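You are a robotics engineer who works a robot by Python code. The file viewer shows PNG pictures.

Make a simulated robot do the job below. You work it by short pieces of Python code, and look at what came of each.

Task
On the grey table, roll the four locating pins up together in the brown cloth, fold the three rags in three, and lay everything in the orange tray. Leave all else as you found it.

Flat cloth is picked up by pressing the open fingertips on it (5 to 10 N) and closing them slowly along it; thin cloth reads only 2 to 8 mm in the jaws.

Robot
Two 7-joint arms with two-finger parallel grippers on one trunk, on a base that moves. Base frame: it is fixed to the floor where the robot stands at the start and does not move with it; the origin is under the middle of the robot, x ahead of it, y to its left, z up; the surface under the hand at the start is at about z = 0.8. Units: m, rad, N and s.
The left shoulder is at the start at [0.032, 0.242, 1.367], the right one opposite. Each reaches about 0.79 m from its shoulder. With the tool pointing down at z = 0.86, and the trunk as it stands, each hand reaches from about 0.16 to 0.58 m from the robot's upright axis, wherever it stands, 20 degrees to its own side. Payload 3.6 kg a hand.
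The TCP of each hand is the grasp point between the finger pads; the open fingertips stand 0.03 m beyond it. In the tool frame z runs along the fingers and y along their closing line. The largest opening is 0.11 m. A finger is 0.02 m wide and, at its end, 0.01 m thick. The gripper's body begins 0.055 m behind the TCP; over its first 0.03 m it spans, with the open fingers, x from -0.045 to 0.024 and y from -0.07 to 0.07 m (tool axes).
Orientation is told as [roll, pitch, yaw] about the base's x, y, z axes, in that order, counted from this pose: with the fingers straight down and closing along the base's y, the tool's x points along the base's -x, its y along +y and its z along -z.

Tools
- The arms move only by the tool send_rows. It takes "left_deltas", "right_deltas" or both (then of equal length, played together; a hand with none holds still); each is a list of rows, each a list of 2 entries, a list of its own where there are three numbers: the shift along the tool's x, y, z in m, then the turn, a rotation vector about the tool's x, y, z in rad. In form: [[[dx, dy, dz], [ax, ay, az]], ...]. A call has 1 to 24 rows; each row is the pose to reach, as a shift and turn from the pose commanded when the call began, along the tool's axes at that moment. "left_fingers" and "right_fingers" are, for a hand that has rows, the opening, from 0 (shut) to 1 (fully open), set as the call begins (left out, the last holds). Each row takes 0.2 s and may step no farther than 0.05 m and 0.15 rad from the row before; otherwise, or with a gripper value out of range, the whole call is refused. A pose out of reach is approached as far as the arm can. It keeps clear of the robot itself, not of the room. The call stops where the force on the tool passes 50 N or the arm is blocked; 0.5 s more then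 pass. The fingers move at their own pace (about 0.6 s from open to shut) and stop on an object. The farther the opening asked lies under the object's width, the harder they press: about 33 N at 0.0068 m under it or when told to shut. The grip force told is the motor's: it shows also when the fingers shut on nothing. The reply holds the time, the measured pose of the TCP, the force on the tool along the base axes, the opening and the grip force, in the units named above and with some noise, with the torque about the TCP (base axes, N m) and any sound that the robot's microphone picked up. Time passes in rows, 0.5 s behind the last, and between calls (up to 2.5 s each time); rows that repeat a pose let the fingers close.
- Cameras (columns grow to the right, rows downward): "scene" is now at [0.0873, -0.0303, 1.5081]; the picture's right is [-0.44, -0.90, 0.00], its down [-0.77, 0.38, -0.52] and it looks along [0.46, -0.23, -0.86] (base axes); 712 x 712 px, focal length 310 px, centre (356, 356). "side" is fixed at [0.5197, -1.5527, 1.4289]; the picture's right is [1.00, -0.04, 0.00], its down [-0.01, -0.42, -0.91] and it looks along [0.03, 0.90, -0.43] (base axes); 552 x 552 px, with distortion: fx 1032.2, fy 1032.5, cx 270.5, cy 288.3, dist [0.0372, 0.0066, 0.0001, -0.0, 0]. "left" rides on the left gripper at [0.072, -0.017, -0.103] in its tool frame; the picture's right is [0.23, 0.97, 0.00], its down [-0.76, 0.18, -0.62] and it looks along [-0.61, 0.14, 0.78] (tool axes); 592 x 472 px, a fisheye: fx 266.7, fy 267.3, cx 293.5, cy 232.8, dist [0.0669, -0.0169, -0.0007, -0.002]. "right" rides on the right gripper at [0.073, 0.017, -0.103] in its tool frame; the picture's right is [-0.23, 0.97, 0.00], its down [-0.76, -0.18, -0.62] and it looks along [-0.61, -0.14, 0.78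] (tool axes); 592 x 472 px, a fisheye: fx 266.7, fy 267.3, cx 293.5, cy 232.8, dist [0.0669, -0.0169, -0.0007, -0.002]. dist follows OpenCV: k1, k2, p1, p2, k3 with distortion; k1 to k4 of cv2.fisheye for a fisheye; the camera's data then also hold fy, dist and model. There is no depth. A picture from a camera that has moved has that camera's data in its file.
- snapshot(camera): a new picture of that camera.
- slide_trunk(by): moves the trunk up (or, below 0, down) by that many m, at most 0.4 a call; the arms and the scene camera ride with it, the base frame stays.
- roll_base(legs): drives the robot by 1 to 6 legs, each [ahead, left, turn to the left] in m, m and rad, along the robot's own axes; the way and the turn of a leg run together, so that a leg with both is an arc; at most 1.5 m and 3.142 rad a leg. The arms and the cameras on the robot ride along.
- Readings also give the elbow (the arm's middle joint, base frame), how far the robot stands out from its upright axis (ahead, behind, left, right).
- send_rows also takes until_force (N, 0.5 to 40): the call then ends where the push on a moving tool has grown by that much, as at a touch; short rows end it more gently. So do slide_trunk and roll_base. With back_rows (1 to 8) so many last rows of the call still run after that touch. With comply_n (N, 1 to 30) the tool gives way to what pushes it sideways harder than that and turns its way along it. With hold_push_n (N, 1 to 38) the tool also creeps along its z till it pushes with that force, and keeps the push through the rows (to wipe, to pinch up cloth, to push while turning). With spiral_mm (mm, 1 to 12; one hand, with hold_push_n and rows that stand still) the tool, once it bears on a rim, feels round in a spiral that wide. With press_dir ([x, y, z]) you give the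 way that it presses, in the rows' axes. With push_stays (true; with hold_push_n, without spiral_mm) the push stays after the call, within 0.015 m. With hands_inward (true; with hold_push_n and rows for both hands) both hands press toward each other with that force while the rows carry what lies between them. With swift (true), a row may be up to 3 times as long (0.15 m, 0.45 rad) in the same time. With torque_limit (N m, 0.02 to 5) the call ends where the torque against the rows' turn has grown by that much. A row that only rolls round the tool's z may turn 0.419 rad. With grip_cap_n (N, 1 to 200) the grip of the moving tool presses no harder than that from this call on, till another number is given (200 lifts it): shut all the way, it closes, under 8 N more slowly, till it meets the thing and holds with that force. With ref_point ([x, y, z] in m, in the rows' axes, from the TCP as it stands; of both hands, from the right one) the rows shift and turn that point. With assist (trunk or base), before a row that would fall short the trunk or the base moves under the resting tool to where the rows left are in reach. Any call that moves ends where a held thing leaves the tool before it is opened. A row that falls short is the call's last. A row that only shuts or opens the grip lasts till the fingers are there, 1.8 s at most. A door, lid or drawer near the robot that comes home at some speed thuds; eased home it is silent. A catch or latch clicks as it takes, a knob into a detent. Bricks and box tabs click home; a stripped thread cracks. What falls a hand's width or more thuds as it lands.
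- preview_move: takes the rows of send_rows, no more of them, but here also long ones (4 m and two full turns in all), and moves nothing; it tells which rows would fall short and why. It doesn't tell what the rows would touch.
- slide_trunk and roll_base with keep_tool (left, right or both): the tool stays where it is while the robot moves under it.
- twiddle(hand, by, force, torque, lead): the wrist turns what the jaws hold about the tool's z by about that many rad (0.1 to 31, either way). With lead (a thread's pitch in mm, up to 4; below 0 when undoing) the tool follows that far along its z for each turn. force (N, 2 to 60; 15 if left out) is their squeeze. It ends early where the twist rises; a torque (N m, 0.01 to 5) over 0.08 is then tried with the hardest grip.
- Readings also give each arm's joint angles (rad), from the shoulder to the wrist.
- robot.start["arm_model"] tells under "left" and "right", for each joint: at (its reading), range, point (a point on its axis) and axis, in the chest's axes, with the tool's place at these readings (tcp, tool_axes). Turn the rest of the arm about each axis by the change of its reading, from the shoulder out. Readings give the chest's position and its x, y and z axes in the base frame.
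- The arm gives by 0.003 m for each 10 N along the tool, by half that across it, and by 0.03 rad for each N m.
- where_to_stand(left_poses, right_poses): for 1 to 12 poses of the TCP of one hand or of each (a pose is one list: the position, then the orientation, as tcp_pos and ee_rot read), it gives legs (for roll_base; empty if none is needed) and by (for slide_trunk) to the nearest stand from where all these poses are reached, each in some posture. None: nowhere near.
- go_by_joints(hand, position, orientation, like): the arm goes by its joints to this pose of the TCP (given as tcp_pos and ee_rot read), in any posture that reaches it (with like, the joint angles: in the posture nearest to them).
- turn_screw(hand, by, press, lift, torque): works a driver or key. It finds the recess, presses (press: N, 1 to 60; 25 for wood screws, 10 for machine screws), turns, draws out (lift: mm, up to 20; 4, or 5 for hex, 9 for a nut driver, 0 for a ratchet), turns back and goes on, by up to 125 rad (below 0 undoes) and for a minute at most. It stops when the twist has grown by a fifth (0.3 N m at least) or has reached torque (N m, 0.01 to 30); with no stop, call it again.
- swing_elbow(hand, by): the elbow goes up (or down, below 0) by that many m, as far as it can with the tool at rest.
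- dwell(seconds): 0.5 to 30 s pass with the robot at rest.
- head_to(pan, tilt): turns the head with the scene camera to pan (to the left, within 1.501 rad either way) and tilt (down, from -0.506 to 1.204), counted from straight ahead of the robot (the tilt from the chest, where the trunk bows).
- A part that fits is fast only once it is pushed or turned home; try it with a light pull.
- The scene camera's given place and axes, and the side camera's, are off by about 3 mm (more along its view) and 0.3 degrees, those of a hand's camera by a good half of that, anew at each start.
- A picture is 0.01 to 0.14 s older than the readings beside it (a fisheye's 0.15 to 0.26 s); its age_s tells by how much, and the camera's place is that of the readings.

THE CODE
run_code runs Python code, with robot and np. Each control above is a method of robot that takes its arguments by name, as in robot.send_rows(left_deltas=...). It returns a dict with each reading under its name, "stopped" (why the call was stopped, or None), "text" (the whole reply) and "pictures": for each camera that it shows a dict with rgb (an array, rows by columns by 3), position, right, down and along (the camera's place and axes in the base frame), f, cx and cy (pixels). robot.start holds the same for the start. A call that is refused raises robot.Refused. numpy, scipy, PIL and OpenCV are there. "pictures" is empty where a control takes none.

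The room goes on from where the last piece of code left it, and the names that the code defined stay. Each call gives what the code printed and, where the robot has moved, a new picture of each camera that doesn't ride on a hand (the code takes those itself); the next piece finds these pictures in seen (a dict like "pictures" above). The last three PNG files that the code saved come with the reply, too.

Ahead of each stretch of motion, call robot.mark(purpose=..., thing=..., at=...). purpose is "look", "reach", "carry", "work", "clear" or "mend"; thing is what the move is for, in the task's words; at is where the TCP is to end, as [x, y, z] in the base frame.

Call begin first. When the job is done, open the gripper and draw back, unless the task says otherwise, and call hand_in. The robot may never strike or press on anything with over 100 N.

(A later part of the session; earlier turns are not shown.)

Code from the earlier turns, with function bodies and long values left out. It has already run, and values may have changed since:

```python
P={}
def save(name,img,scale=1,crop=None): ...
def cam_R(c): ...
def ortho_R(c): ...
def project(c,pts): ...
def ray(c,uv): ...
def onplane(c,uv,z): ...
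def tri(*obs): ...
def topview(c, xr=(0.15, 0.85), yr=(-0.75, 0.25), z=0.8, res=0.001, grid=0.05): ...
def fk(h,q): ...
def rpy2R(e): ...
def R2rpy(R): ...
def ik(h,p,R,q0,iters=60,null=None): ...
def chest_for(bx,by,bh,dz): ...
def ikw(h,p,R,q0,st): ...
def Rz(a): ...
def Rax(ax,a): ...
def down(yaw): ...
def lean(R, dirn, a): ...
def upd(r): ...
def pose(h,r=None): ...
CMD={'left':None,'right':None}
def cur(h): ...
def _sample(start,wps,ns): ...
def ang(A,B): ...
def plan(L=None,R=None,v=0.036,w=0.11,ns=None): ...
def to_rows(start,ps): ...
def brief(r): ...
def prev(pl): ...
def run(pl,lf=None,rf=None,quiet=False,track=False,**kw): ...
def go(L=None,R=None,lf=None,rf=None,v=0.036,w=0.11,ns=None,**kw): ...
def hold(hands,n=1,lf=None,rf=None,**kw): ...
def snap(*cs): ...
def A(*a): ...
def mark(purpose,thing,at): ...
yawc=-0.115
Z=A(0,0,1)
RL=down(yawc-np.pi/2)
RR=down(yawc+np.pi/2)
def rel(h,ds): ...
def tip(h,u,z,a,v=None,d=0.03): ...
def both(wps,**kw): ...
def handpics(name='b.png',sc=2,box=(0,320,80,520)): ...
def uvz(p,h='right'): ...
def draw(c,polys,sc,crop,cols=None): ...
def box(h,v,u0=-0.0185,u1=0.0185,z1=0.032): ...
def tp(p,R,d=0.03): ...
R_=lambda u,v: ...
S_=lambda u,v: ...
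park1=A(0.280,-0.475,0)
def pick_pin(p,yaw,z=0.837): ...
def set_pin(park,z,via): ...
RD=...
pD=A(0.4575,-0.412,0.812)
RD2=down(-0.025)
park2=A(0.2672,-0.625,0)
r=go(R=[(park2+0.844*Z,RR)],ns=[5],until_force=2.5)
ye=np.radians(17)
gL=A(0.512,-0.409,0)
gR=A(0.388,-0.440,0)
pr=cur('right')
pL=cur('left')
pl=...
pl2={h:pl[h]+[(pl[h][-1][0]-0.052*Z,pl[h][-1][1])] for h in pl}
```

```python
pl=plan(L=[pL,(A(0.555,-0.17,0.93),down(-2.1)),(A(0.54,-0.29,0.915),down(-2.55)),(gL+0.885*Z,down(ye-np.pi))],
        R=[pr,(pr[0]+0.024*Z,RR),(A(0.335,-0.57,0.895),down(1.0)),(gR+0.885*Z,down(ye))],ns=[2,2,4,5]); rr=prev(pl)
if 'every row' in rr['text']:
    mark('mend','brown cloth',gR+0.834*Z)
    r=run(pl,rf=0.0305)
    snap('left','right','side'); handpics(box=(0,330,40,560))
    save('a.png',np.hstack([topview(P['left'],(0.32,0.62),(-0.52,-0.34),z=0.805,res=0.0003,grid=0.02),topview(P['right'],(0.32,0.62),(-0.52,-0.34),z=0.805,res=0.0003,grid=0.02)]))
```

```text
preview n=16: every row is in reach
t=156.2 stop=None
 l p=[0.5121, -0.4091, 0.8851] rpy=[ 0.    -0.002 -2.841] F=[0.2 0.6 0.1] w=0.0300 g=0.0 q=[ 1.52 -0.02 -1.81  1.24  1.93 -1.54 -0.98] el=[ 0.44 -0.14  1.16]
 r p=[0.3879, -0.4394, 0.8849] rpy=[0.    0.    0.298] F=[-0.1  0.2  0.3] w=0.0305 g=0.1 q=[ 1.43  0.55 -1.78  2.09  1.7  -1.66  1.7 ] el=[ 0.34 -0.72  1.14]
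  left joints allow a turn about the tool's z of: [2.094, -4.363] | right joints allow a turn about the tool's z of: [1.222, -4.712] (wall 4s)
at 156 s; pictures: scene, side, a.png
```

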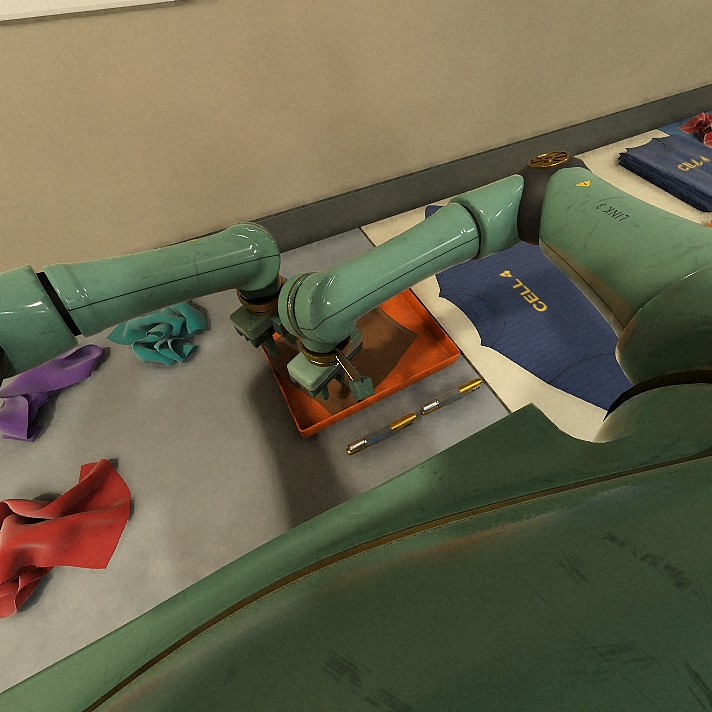

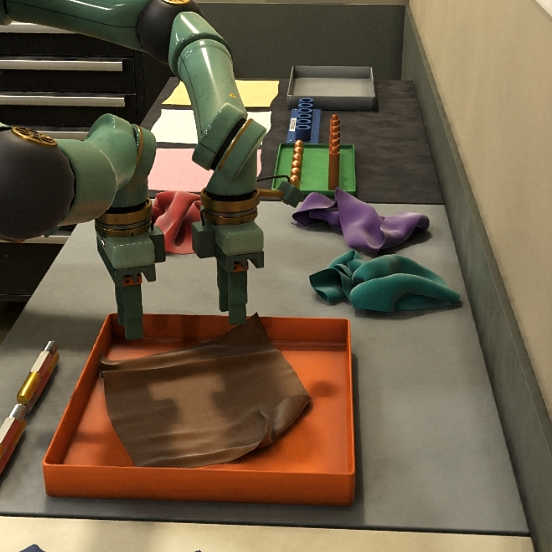

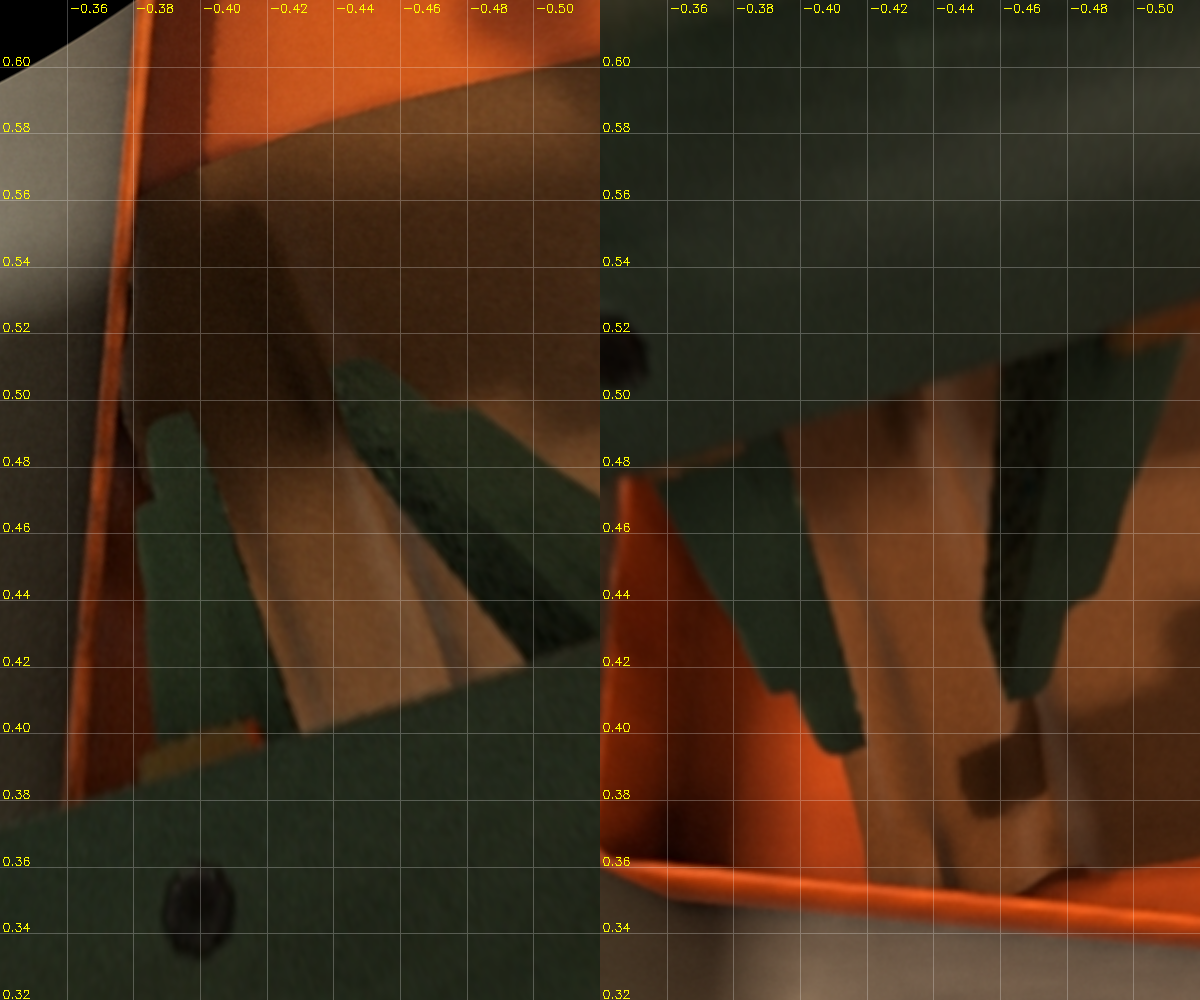

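```python
gL=A(0.511,-0.4165,0); gR=A(0.388,-0.435,0)
r=go(L=[(gL+0.87*Z,down(ye-np.pi)),(gL+0.838*Z,down(ye-np.pi))],R=[(gR+0.87*Z,down(ye)),(gR+0.838*Z,down(ye))],ns=[2,3],quiet=True)
r=hold(['left','right'],5,hold_push_n=6)
r=hold(['left','right'],5,lf=0,rf=0,hold_push_n=6,grip_cap_n=30)
snap('left','right','side'); handpics(box=(0,330,40,560))
```

```text
t=158.7 stop=None
 l p=[0.5111, -0.4165, 0.8341] rpy=[ 0.    -0.002 -2.841] F=[-0.4  1.2  6.8] w=0.0301 g=0.3 q=[ 1.4  -0.09 -1.83  1.09  1.84 -1.47 -1.07] el=[ 0.42 -0.16  1.12]
 r p=[0.3879, -0.4347, 0.8337] rpy=[ 0.005 -0.003  0.3  ] F=[0.7 0.3 6. ] w=0.0304 g=0.1 q=[ 1.31  0.51 -1.81  1.98  1.55 -1.59  1.63] el=[ 0.33 -0.71  1.1 ]
  left joints allow a turn about the tool's z of: [1.92, -4.363] | right joints allow a turn about the tool's z of: [1.222, -4.538] (wall 6s)
t=164.7 stop=None
 l p=[0.511, -0.4167, 0.834] rpy=[-0.004  0.    -2.847] F=[-0.2  0.9  6.1] w=0.0018 g=32.5 q=[ 1.4  -0.09 -1.83  1.08  1.84 -1.48 -1.07] el=[ 0.42 -0.16  1.12]
 r p=[0.3879, -0.4342, 0.8337] rpy=[-0.002  0.002  0.292] F=[-0.4 -0.6  6.5] w=0.0063 g=16.2 q=[ 1.31  0.5  -1.81  1.98  1.56 -1.6   1.64] el=[ 0.33 -0.71  1.1 ]
  left joints allow a turn about the tool's z of: [1.92, -4.363] | right joints allow a turn about the tool's z of: [1.222, -4.538] (wall 36s)
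at 165 s; pictures: scene, side
```

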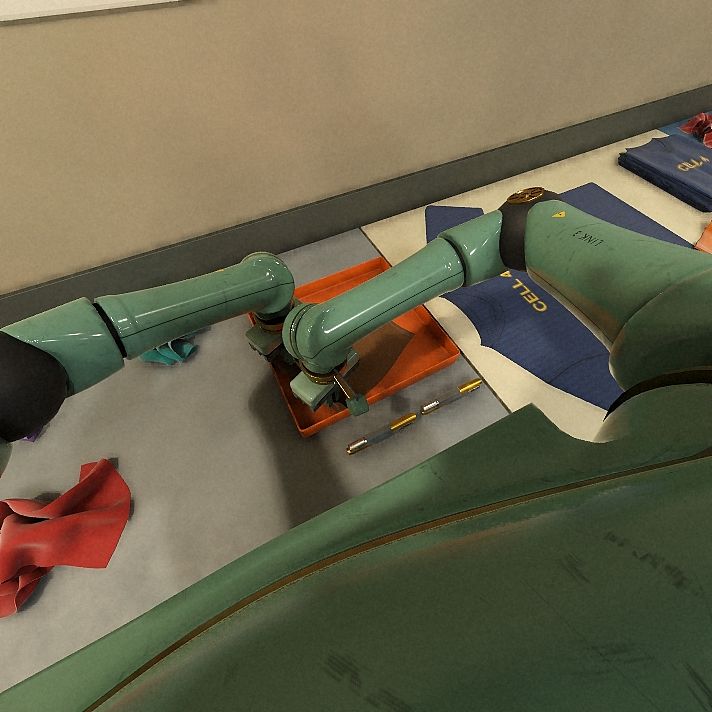

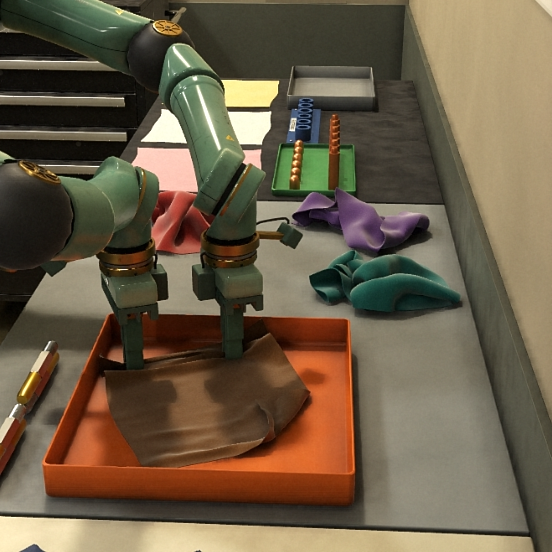

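```python
def pair(cx,cy,z,phi=None,sp=0.125,ln=0.0,dz=0.0,du=0.0):
    # fingertip centre (cx,cy,z); phi: heading of the pair's forward axis; ln>0 leans the wrists back along -forward
    phi=yawc if phi is None else phi
    u=A(np.cos(phi),np.sin(phi),0); v=A(-np.sin(phi),np.cos(phi),0); c=A(cx,cy,z)
    o=[]
    for sg in (1,-1):
        R=lean(down(phi-sg*np.pi/2),-u,np.radians(ln))
        o.append(tp(c+sg*(sp/2*v+dz/2*Z+du/2*u),R))
    return o
def pplan(ps,**kw): return plan(L=[p[0] for p in ps],R=[p[1] for p in ps],**kw)
ph0=ye-np.pi/2
ps=[pair(0.448,-0.43,0.86,ph0,0.122,0,0,0.016),pair(0.455,-0.42,0.99,ph0+0.25,0.122,5,-0.016,0.004),pair(0.49,-0.34,1.09,-0.55,0.122,15,-0.018),pair(0.56,-0.238,1.085,None,0.122,30,-0.018)]
pl=pplan(ps); prev(pl)
ps2=[pair(0.565,-0.239,1.05,None,0.122,30,-0.018),pair(0.44,-0.2245,0.925,None,0.122,25,-0.012,0.008),pair(0.33,-0.212,0.835,None,0.122,12,0,0.018),pair(0.30,-0.208,0.812,None,0.122,5,0,0.018)]
prev(pplan(ps+ps2))
```

```text
preview n=16: every row is in reach
preview n=29: right hand would fall short: row 21, 22, 23, 24 (row 21: the arm would meet the robot's body; short by 0.007 m and 0.017 rad; the last pose is in reach with the trunk moved by 0.05 m; with assist the robot looks for a place from which the rows are in reach)
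at 165 s; pictures: scene, side
```

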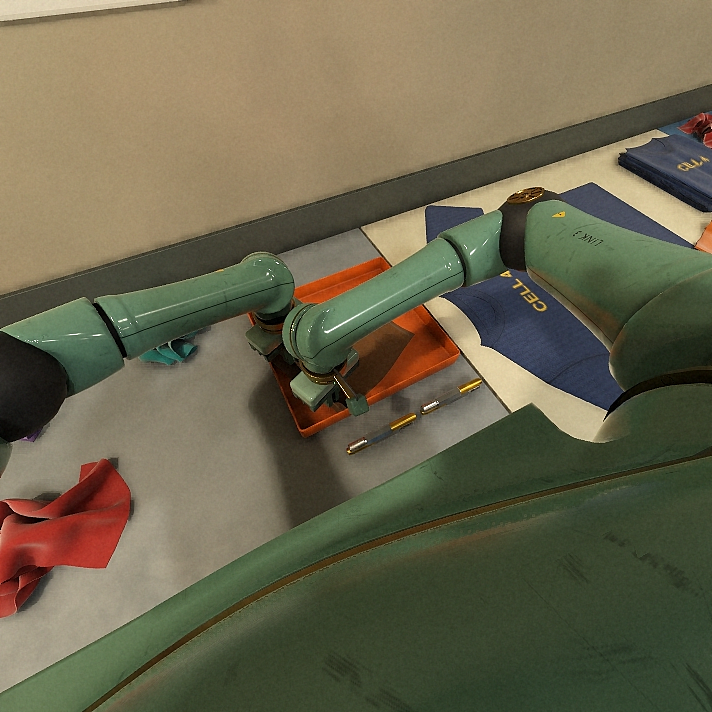

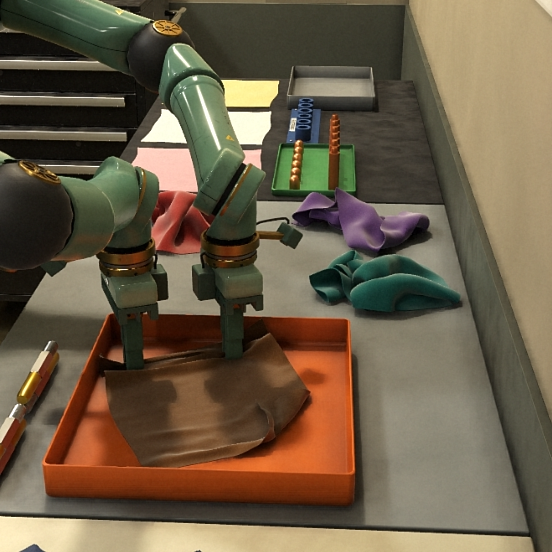

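```python
mark('mend','brown cloth',(0.30,-0.27,0.84))
ps=[pair(0.448,-0.43,0.86,ph0,0.122,0,0,0.016),pair(0.46,-0.425,1.0,ph0+0.2,0.122,5,-0.016,0.004),pair(0.51,-0.39,1.10,-0.6,0.122,15,-0.018),pair(0.58,-0.338,1.11,None,0.122,32,-0.018)]
pl=pplan(ps); rr=prev(pl)
assert 'every row' in rr['text']
r=run(pl,grip_cap_n=200)
r=upd(robot.roll_base(legs=[[-0.03,0.10,0.0]])); CMD['left']=CMD['right']=None
print(brief(r)); print(r['robot x, y, heading'])
snap('left','right','side','scene'); handpics(box=(0,330,40,560)); save('a.png',P['side'],3,(120,0,420,340))
```

```text
preview n=18: every row is in reach
t=168.8 stop=None
 l p=[0.5706, -0.2743, 1.1239] rpy=[ 0.557  0.    -1.684] F=[ 1.  -2.  -0.3] w=0.0018 g=32.9 q=[ 2.15  0.48 -1.87  1.94  1.8  -1.52  0.38] el=[0.41 0.02 1.33]
 r p=[0.5568, -0.3974, 1.1431] rpy=[-0.56  -0.003  1.457] F=[ 0.3  1.6 -0.8] w=0.0019 g=33.3 q=[ 1.74  0.32 -1.34  1.82  1.85 -2.14  0.57] el=[ 0.38 -0.66  1.24]
  left joints allow a turn about the tool's z of: [3.491, -2.618] | right joints allow a turn about the tool's z of: [2.443, -3.84] (wall 33s)
t=170.7 stop=None
 l p=[0.5522, -0.1732, 1.1242] rpy=[ 0.557  0.    -1.686] F=[ 1.1 -2.1 -0.2] w=0.0018 g=32.9 q=[ 2.15  0.48 -1.87  1.94  1.8  -1.52  0.38] el=[0.4  0.12 1.34]
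 r p=[0.5388, -0.2965, 1.1431] rpy=[-0.559 -0.004  1.459] F=[ 0.4  1.6 -0.5] w=0.0019 g=32.7 q=[ 1.74  0.32 -1.34  1.82  1.85 -2.14  0.57] el=[ 0.36 -0.56  1.24]
[0.0292, -0.2052, -0.113]
at 171 s; pictures: scene, side, a.png
```

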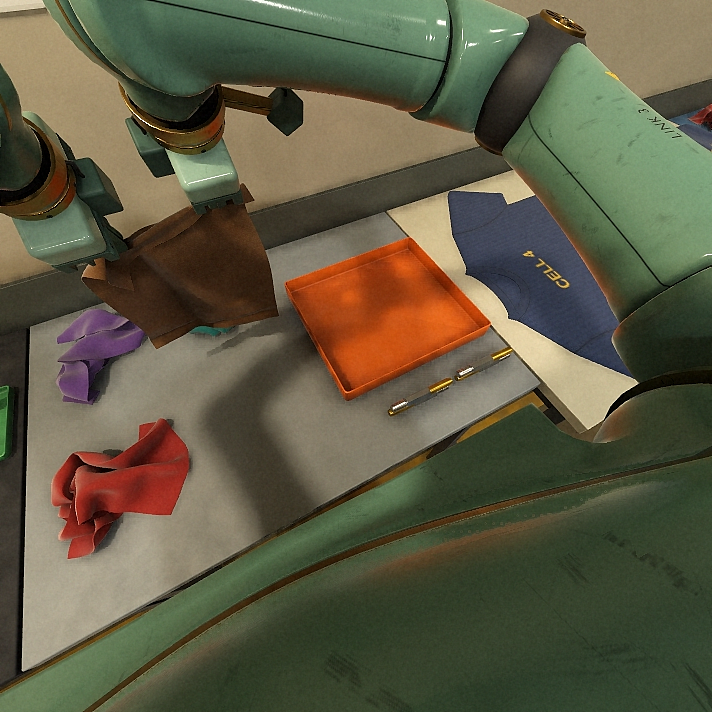

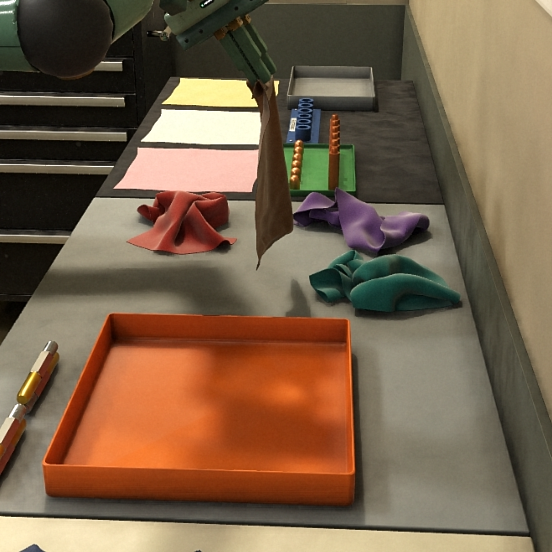

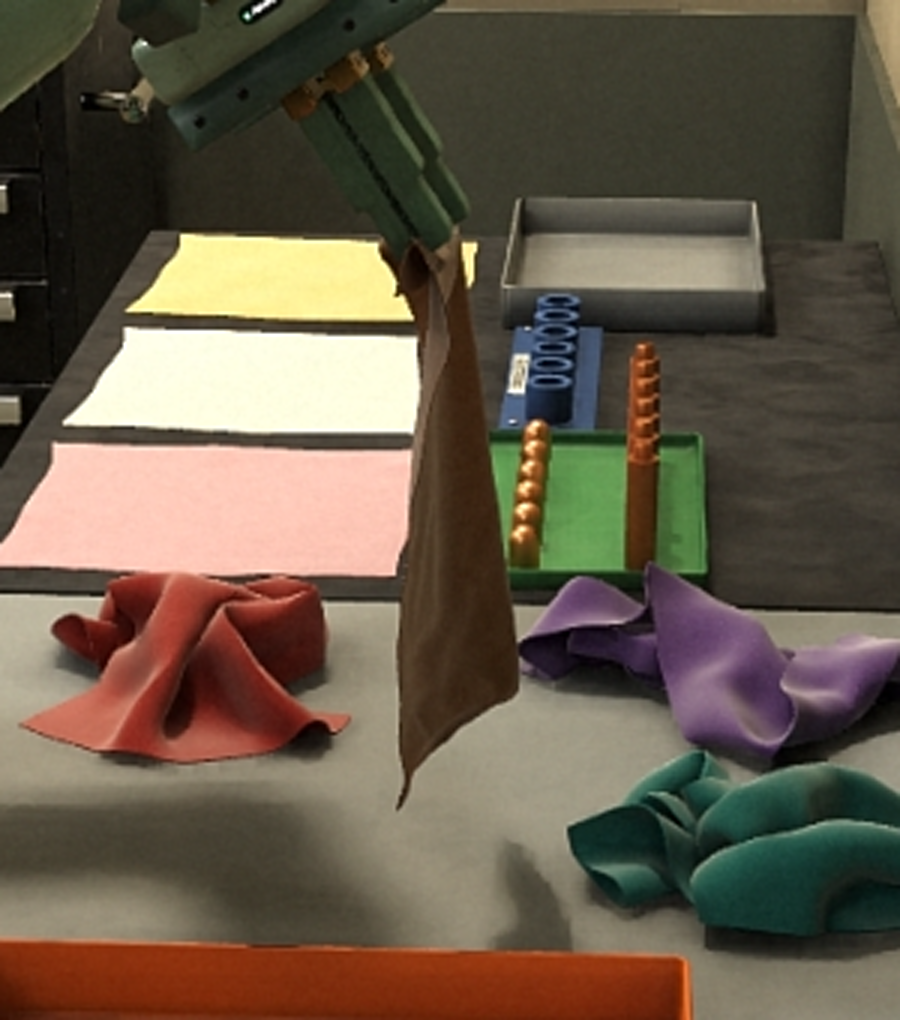

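```python
ps2=[pair(0.575,-0.240,1.05,None,0.123,30,-0.016),pair(0.45,-0.2255,0.93,None,0.123,22,-0.012,0.008),pair(0.345,-0.2135,0.84,None,0.123,10,0,0.016),pair(0.312,-0.2095,0.812,None,0.123,5,0,0.016)]
pl=pplan(ps2,v=0.025); rr=prev(pl)
assert 'every row' in rr['text']
r=run(pl)
snap('left','right','side','scene'); handpics(box=(0,330,40,560))
save('a.png',topview(P['scene'],(0.22,0.66),(-0.42,0.0),z=0.801,res=0.0005,grid=0.02))
save('c.png',topview(P['side'],(0.22,0.66),(-0.42,0.0),z=0.801,res=0.0005,grid=0.02))
```

```text
preview n=18: every row is in reach
t=176.3 stop=None
 l p=[0.3242, -0.149, 0.842] rpy=[ 0.084  0.002 -1.683] F=[0.5 0.1 0.3] w=0.0018 g=33.2 q=[ 1.56  0.36 -2.17  2.23  1.36 -1.42  0.89] el=[0.42 0.08 1.16]
 r p=[0.2937, -0.2682, 0.8419] rpy=[-0.087  0.002  1.456] F=[0.1 0.4 0.2] w=0.0019 g=33.5 q=[ 1.13  0.33 -1.76  2.16  1.48 -1.96  0.95] el=[ 0.31 -0.55  1.05]
  left joints allow a turn about the tool's z of: [4.014, -2.094] | right joints allow a turn about the tool's z of: [2.094, -4.014] (wall 26s)
at 176 s; pictures: scene, side, a.png, c.png
```

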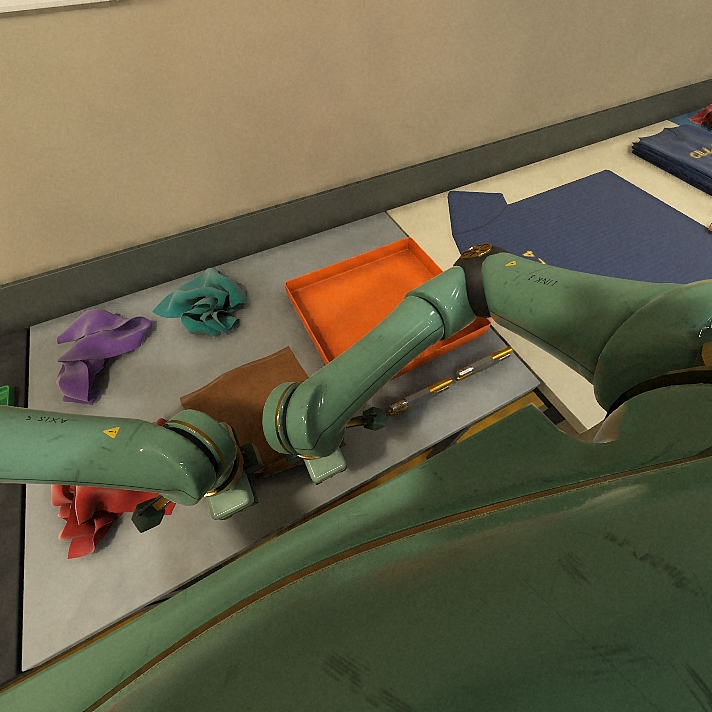

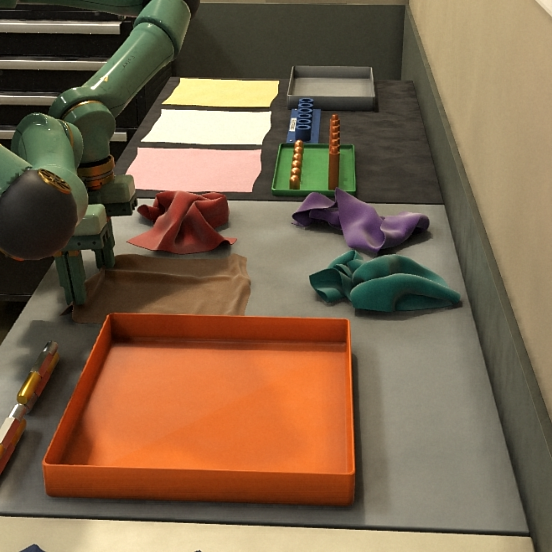

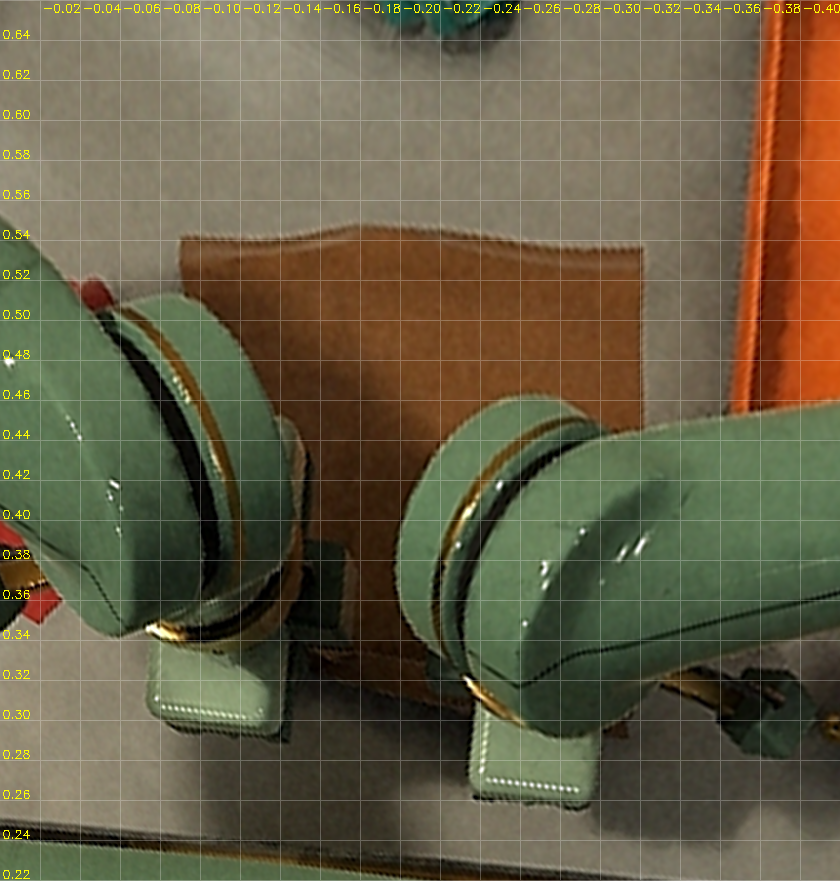

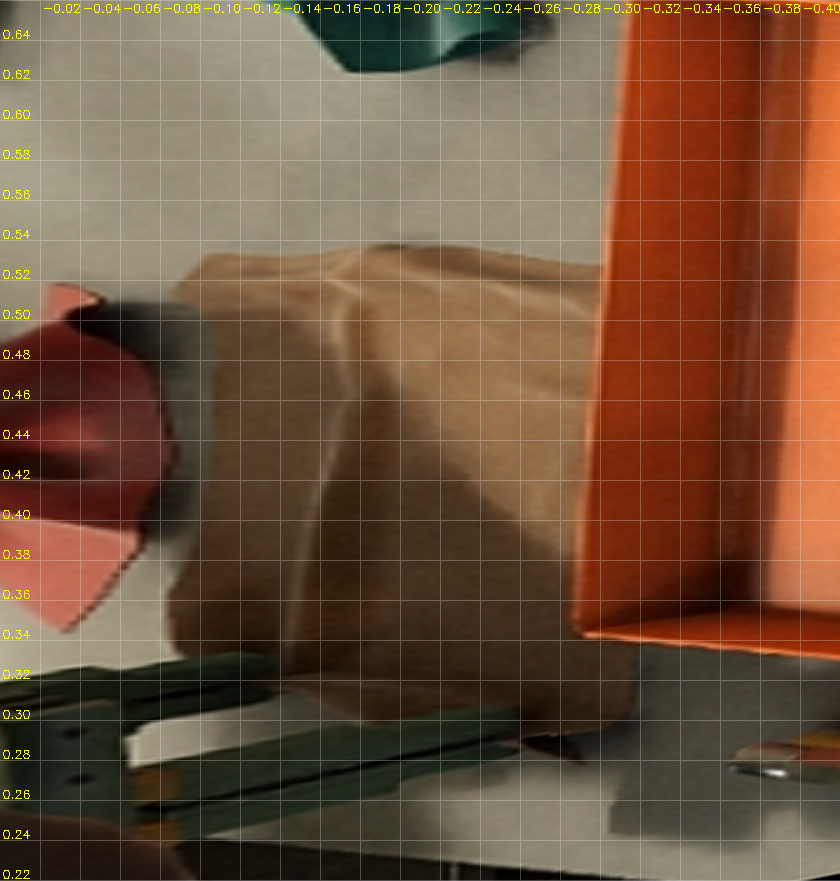

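```python
handpics(box=(0,320,80,520))
```

```text
at 176 s; pictures: b.png
```

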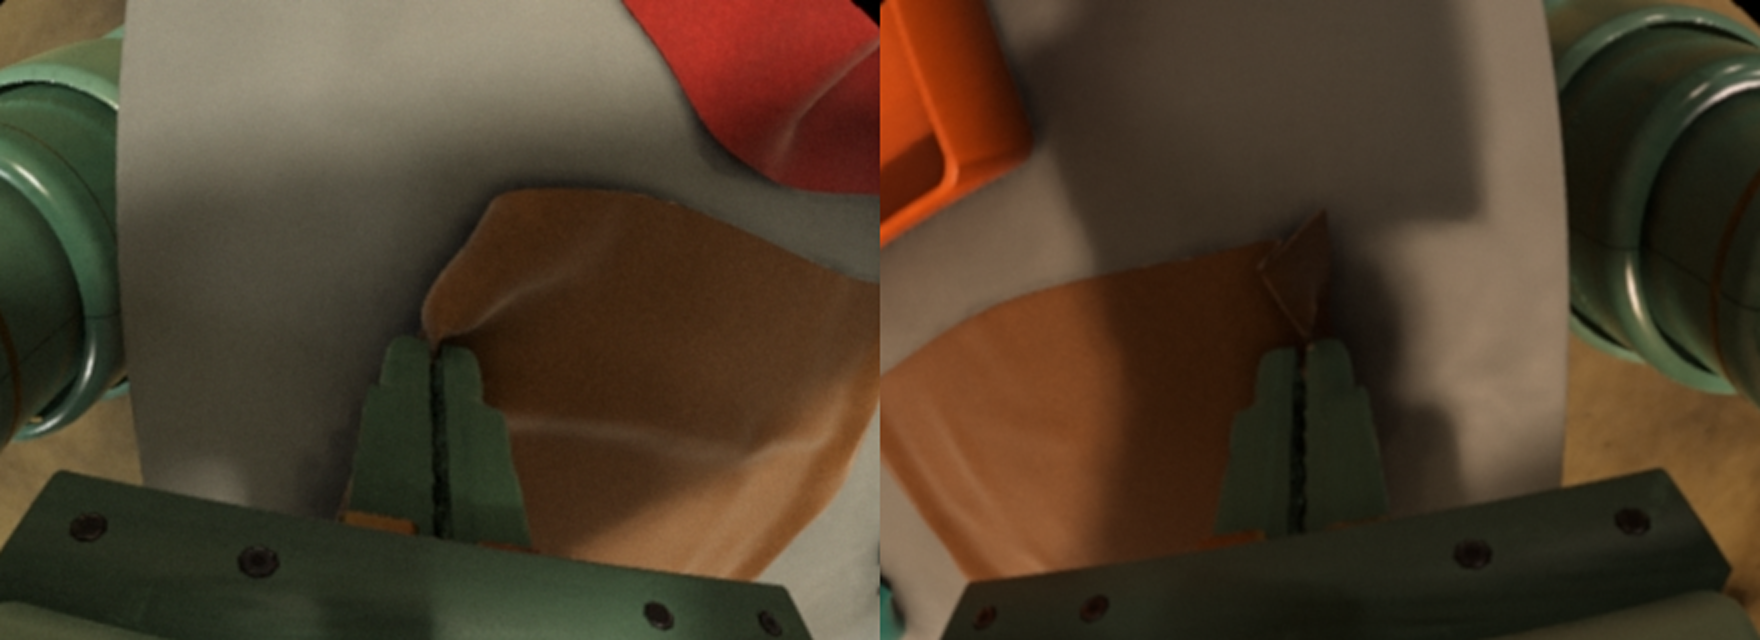

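```python
ps=[pair(0.335,-0.212,0.875,None,0.123,-5,0.012,0.012),pair(0.343,-0.213,0.882,None,0.123,-20,0.012,0.012)]
pl=pplan(ps,ns=[4,3]); prev(pl); r=run(pl,quiet=True)
snap('left','right','side'); handpics(); save('a.png',P['side'],4,(20,180,270,350))
```

```text
preview n=7: every row is in reach
at 178 s; pictures: scene, side, b.png, a.png
```

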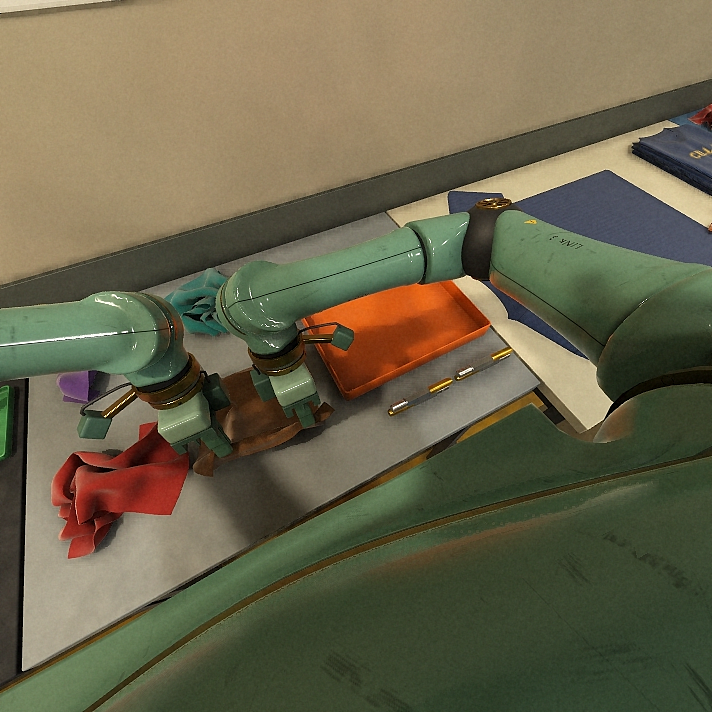

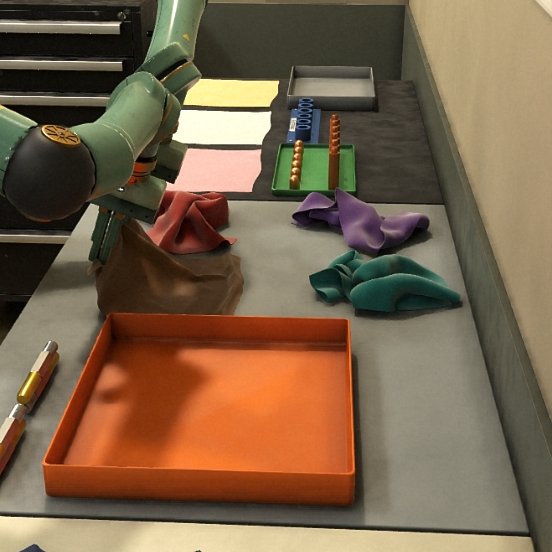

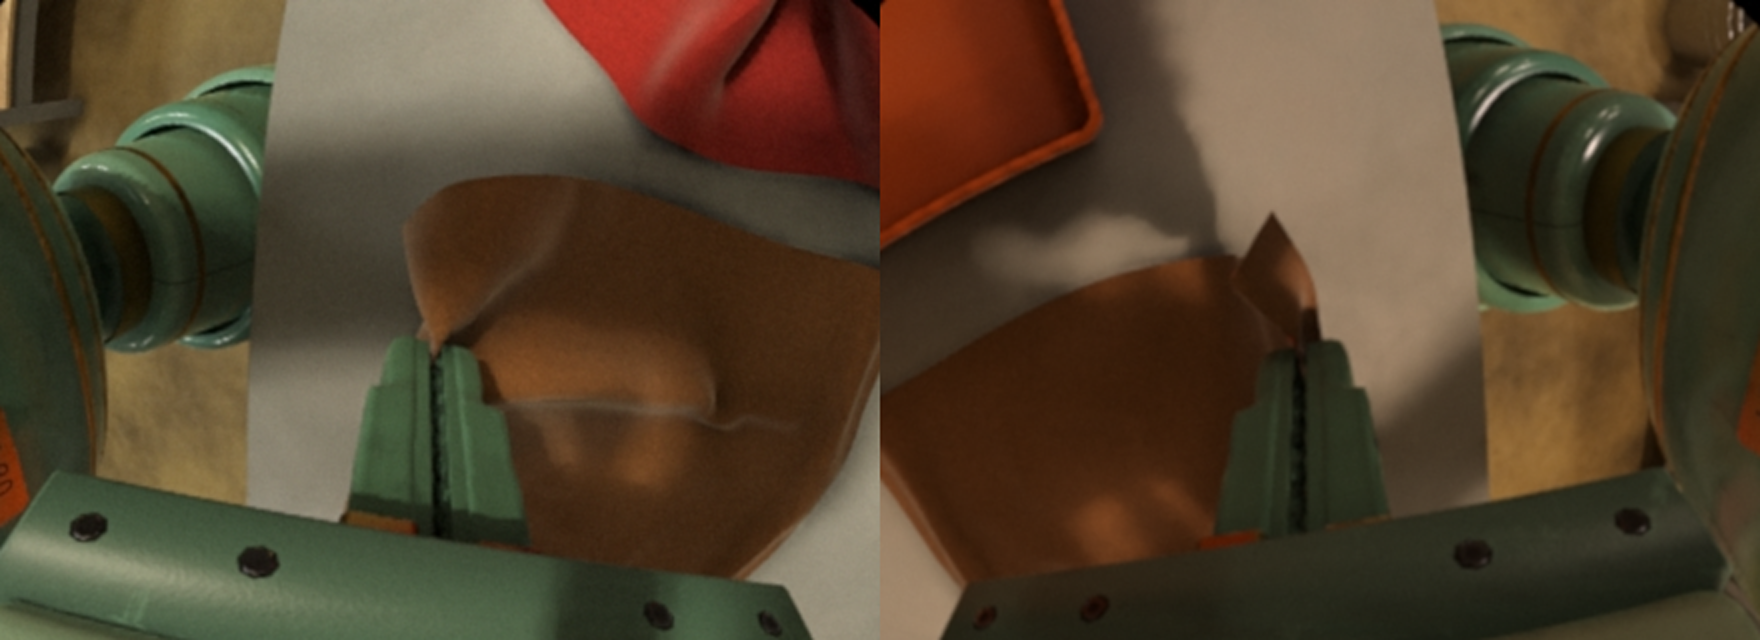

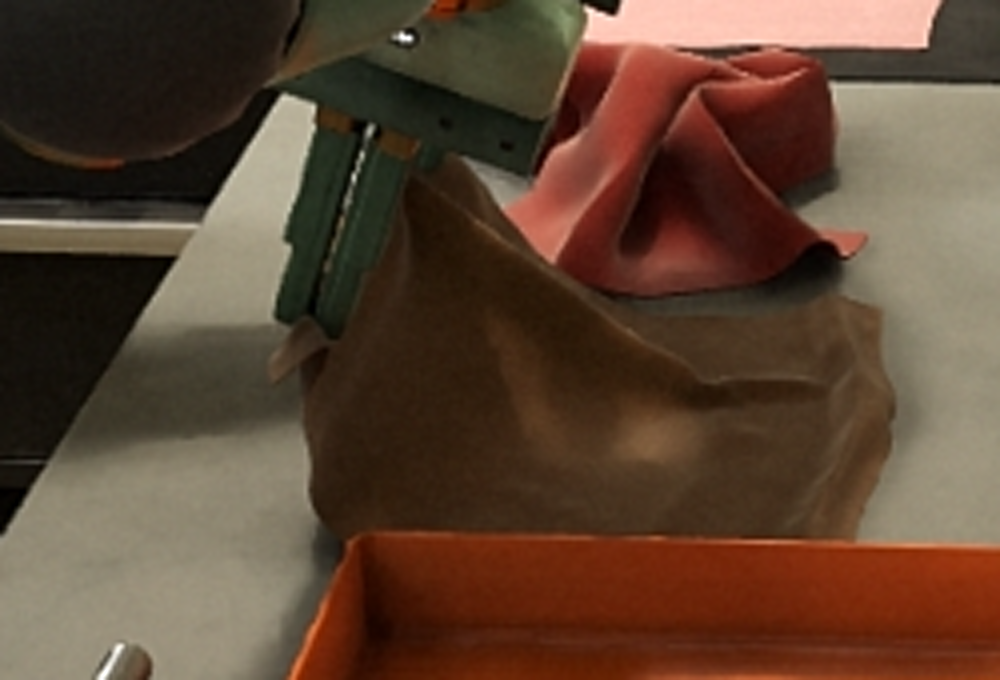

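```python
snap('scene'); save('a.png',P['scene'],6,(170,370,350,500))
```

```text
at 178 s; pictures: a.png
```

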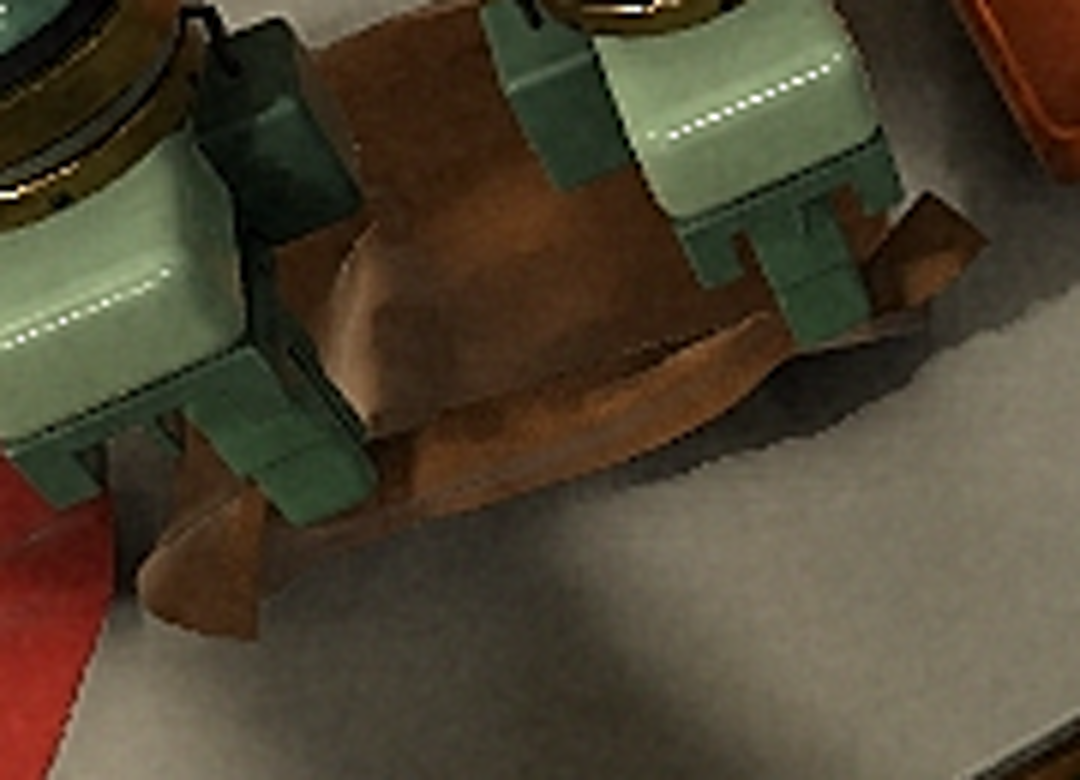

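```python
ps=[pair(0.352,-0.214,0.85,None,0.123,-25,0.01,0.012),pair(0.385,-0.218,0.814,None,0.123,-28,0,0.012),pair(0.375,-0.217,0.807,None,0.123,-25,0,0.012),pair(0.322,-0.211,0.806,None,0.123,-10,0,0.02)]
pl=pplan(ps,ns=[2,4,2,6]); prev(pl); r=run(pl)
snap('left','right','side','scene'); handpics(); save('a.png',P['scene'],5,(150,330,370,520))
```

```text
preview n=14: every row is in reach
t=181.3 stop=None
 l p=[0.3442, -0.152, 0.8357] rpy=[-0.18  -0.003 -1.688] F=[-0.1  0.4  0.5] w=0.0018 g=33.4 q=[ 1.57  0.39 -2.12  2.01  1.73 -1.26  0.43] el=[0.42 0.09 1.16]
 r p=[0.3101, -0.2709, 0.8362] rpy=[0.18  0.    1.452] F=[0.  0.5 0.4] w=0.0019 g=33.2 q=[ 1.09  0.36 -1.62  1.97  1.73 -1.87  0.66] el=[ 0.3  -0.56  1.04]
  left joints allow a turn about the tool's z of: [3.491, -2.618] | right joints allow a turn about the tool's z of: [2.269, -3.665] (wall 22s)
at 181 s; pictures: scene, side, b.png, a.png
```

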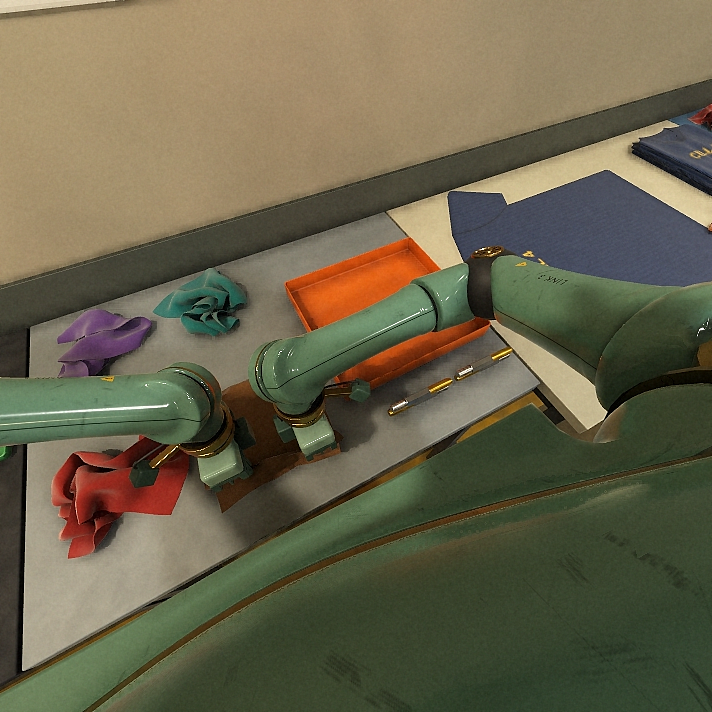

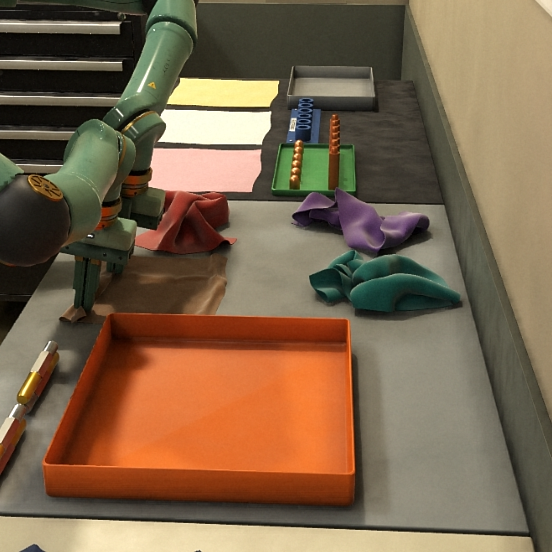

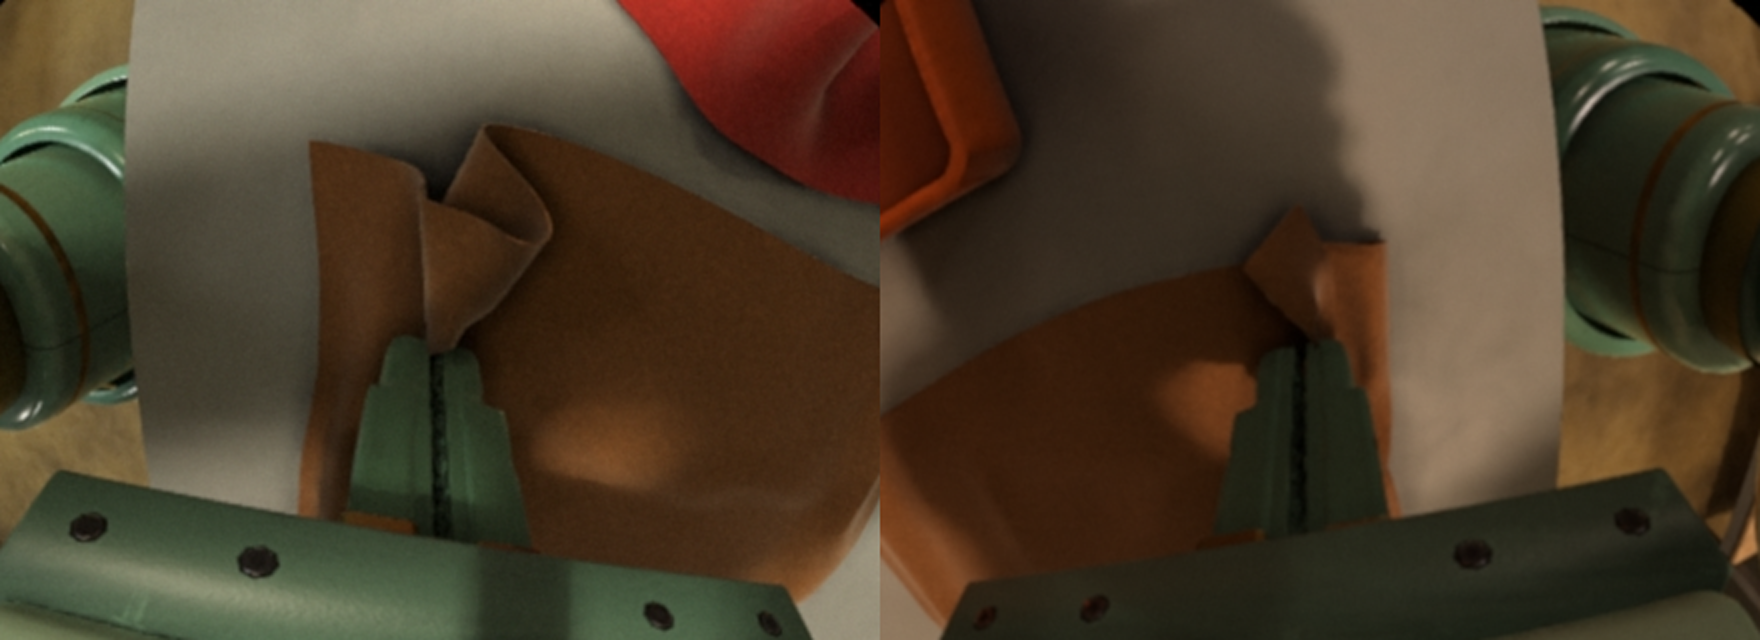

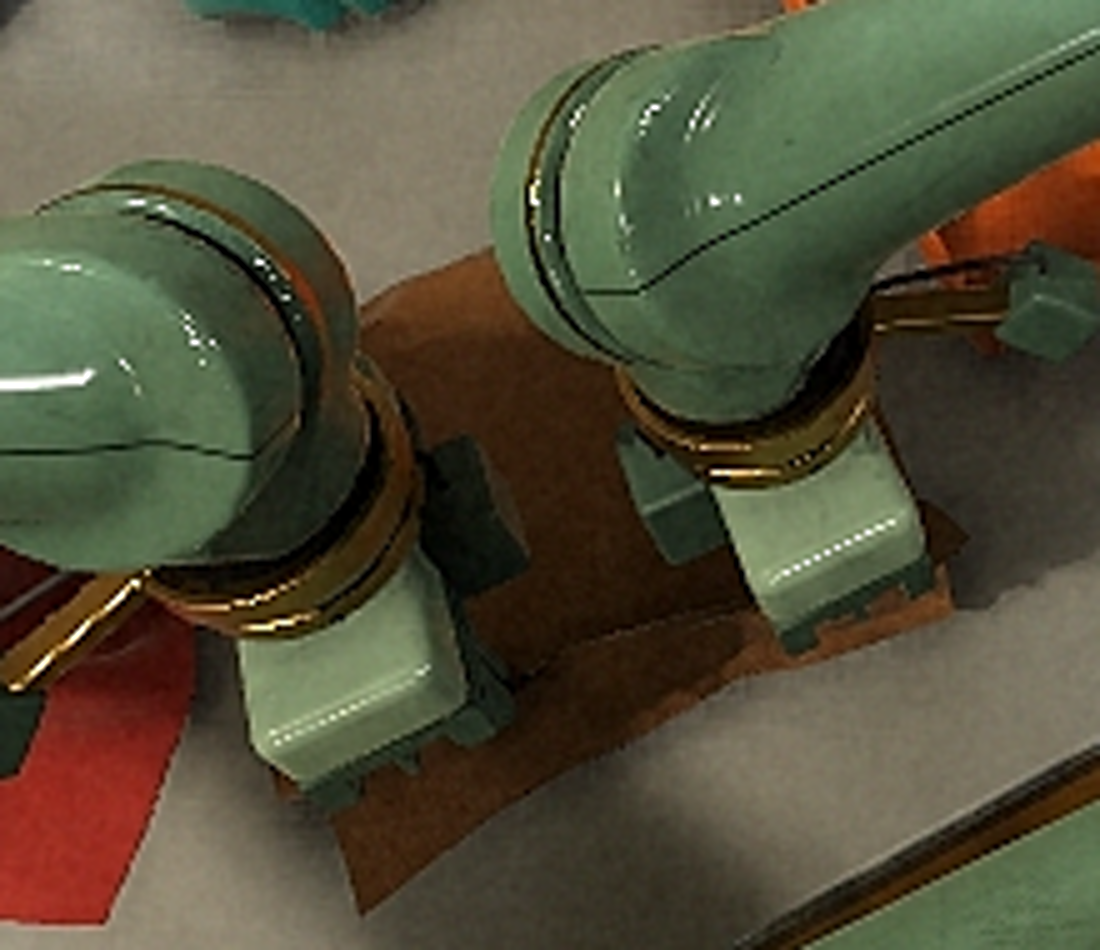

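```python
ps=[pair(0.324,-0.211,0.803,None,0.123,0,0,0.02)]
r=run(pplan(ps,ns=[2]),quiet=True)
r=hold(['left','right'],3,hold_push_n=3,quiet=True)
r=hold(['left','right'],2,lf=0.046,rf=0.046,hold_push_n=3)
pL=cur('left'); pr=cur('right')
mark('mend','locating pins',park1+0.833*Z)
pl=plan(L=[(pL[0]+0.03*Z,RL),(A(0.42,-0.07,0.92),RL),(A(0.46,-0.03,0.93),RL)],R=[(pr[0]+0.03*Z,RR),(A(0.30,-0.38,0.89),RR),(park1+0.88*Z,RR)],ns=[2,4,3]); prev(pl)
r=run(pl,quiet=True)
snap('left','right','side','scene')
save('a.png',topview(P['scene'],(0.20,0.60),(-0.42,0.0),z=0.801,res=0.0005,grid=0.02))
save('b.png',topview(P['right'],(0.22,0.34),(-0.58,-0.38),z=0.832,res=0.0003,grid=0.01))
save('c.png',topview(P['side'],(0.20,0.60),(-0.42,0.0),z=0.801,res=0.0005,grid=0.02))
```

```text
t=184.8 stop=None
 l p=[0.3406, -0.1503, 0.8314] rpy=[-0.004 -0.004 -1.69 ] F=[0.3 0.4 0.4] w=0.0456 g=0.1 q=[ 1.56  0.38 -2.16  2.12  1.46 -1.3   0.68] el=[0.42 0.09 1.16]
 r p=[0.3067, -0.2706, 0.8324] rpy=[ 0.001 -0.002  1.457] F=[-0.2  0.   0.4] w=0.0463 g=0.1 q=[ 1.09  0.36 -1.69  2.07  1.53 -1.9   0.79] el=[ 0.3  -0.56  1.04]
  left joints allow a turn about the tool's z of: [3.84, -2.269] | right joints allow a turn about the tool's z of: [2.094, -3.665] (wall 7s)
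preview n=9: every row is in reach
at 187 s; pictures: scene, side, a.png, b.png, c.png
```

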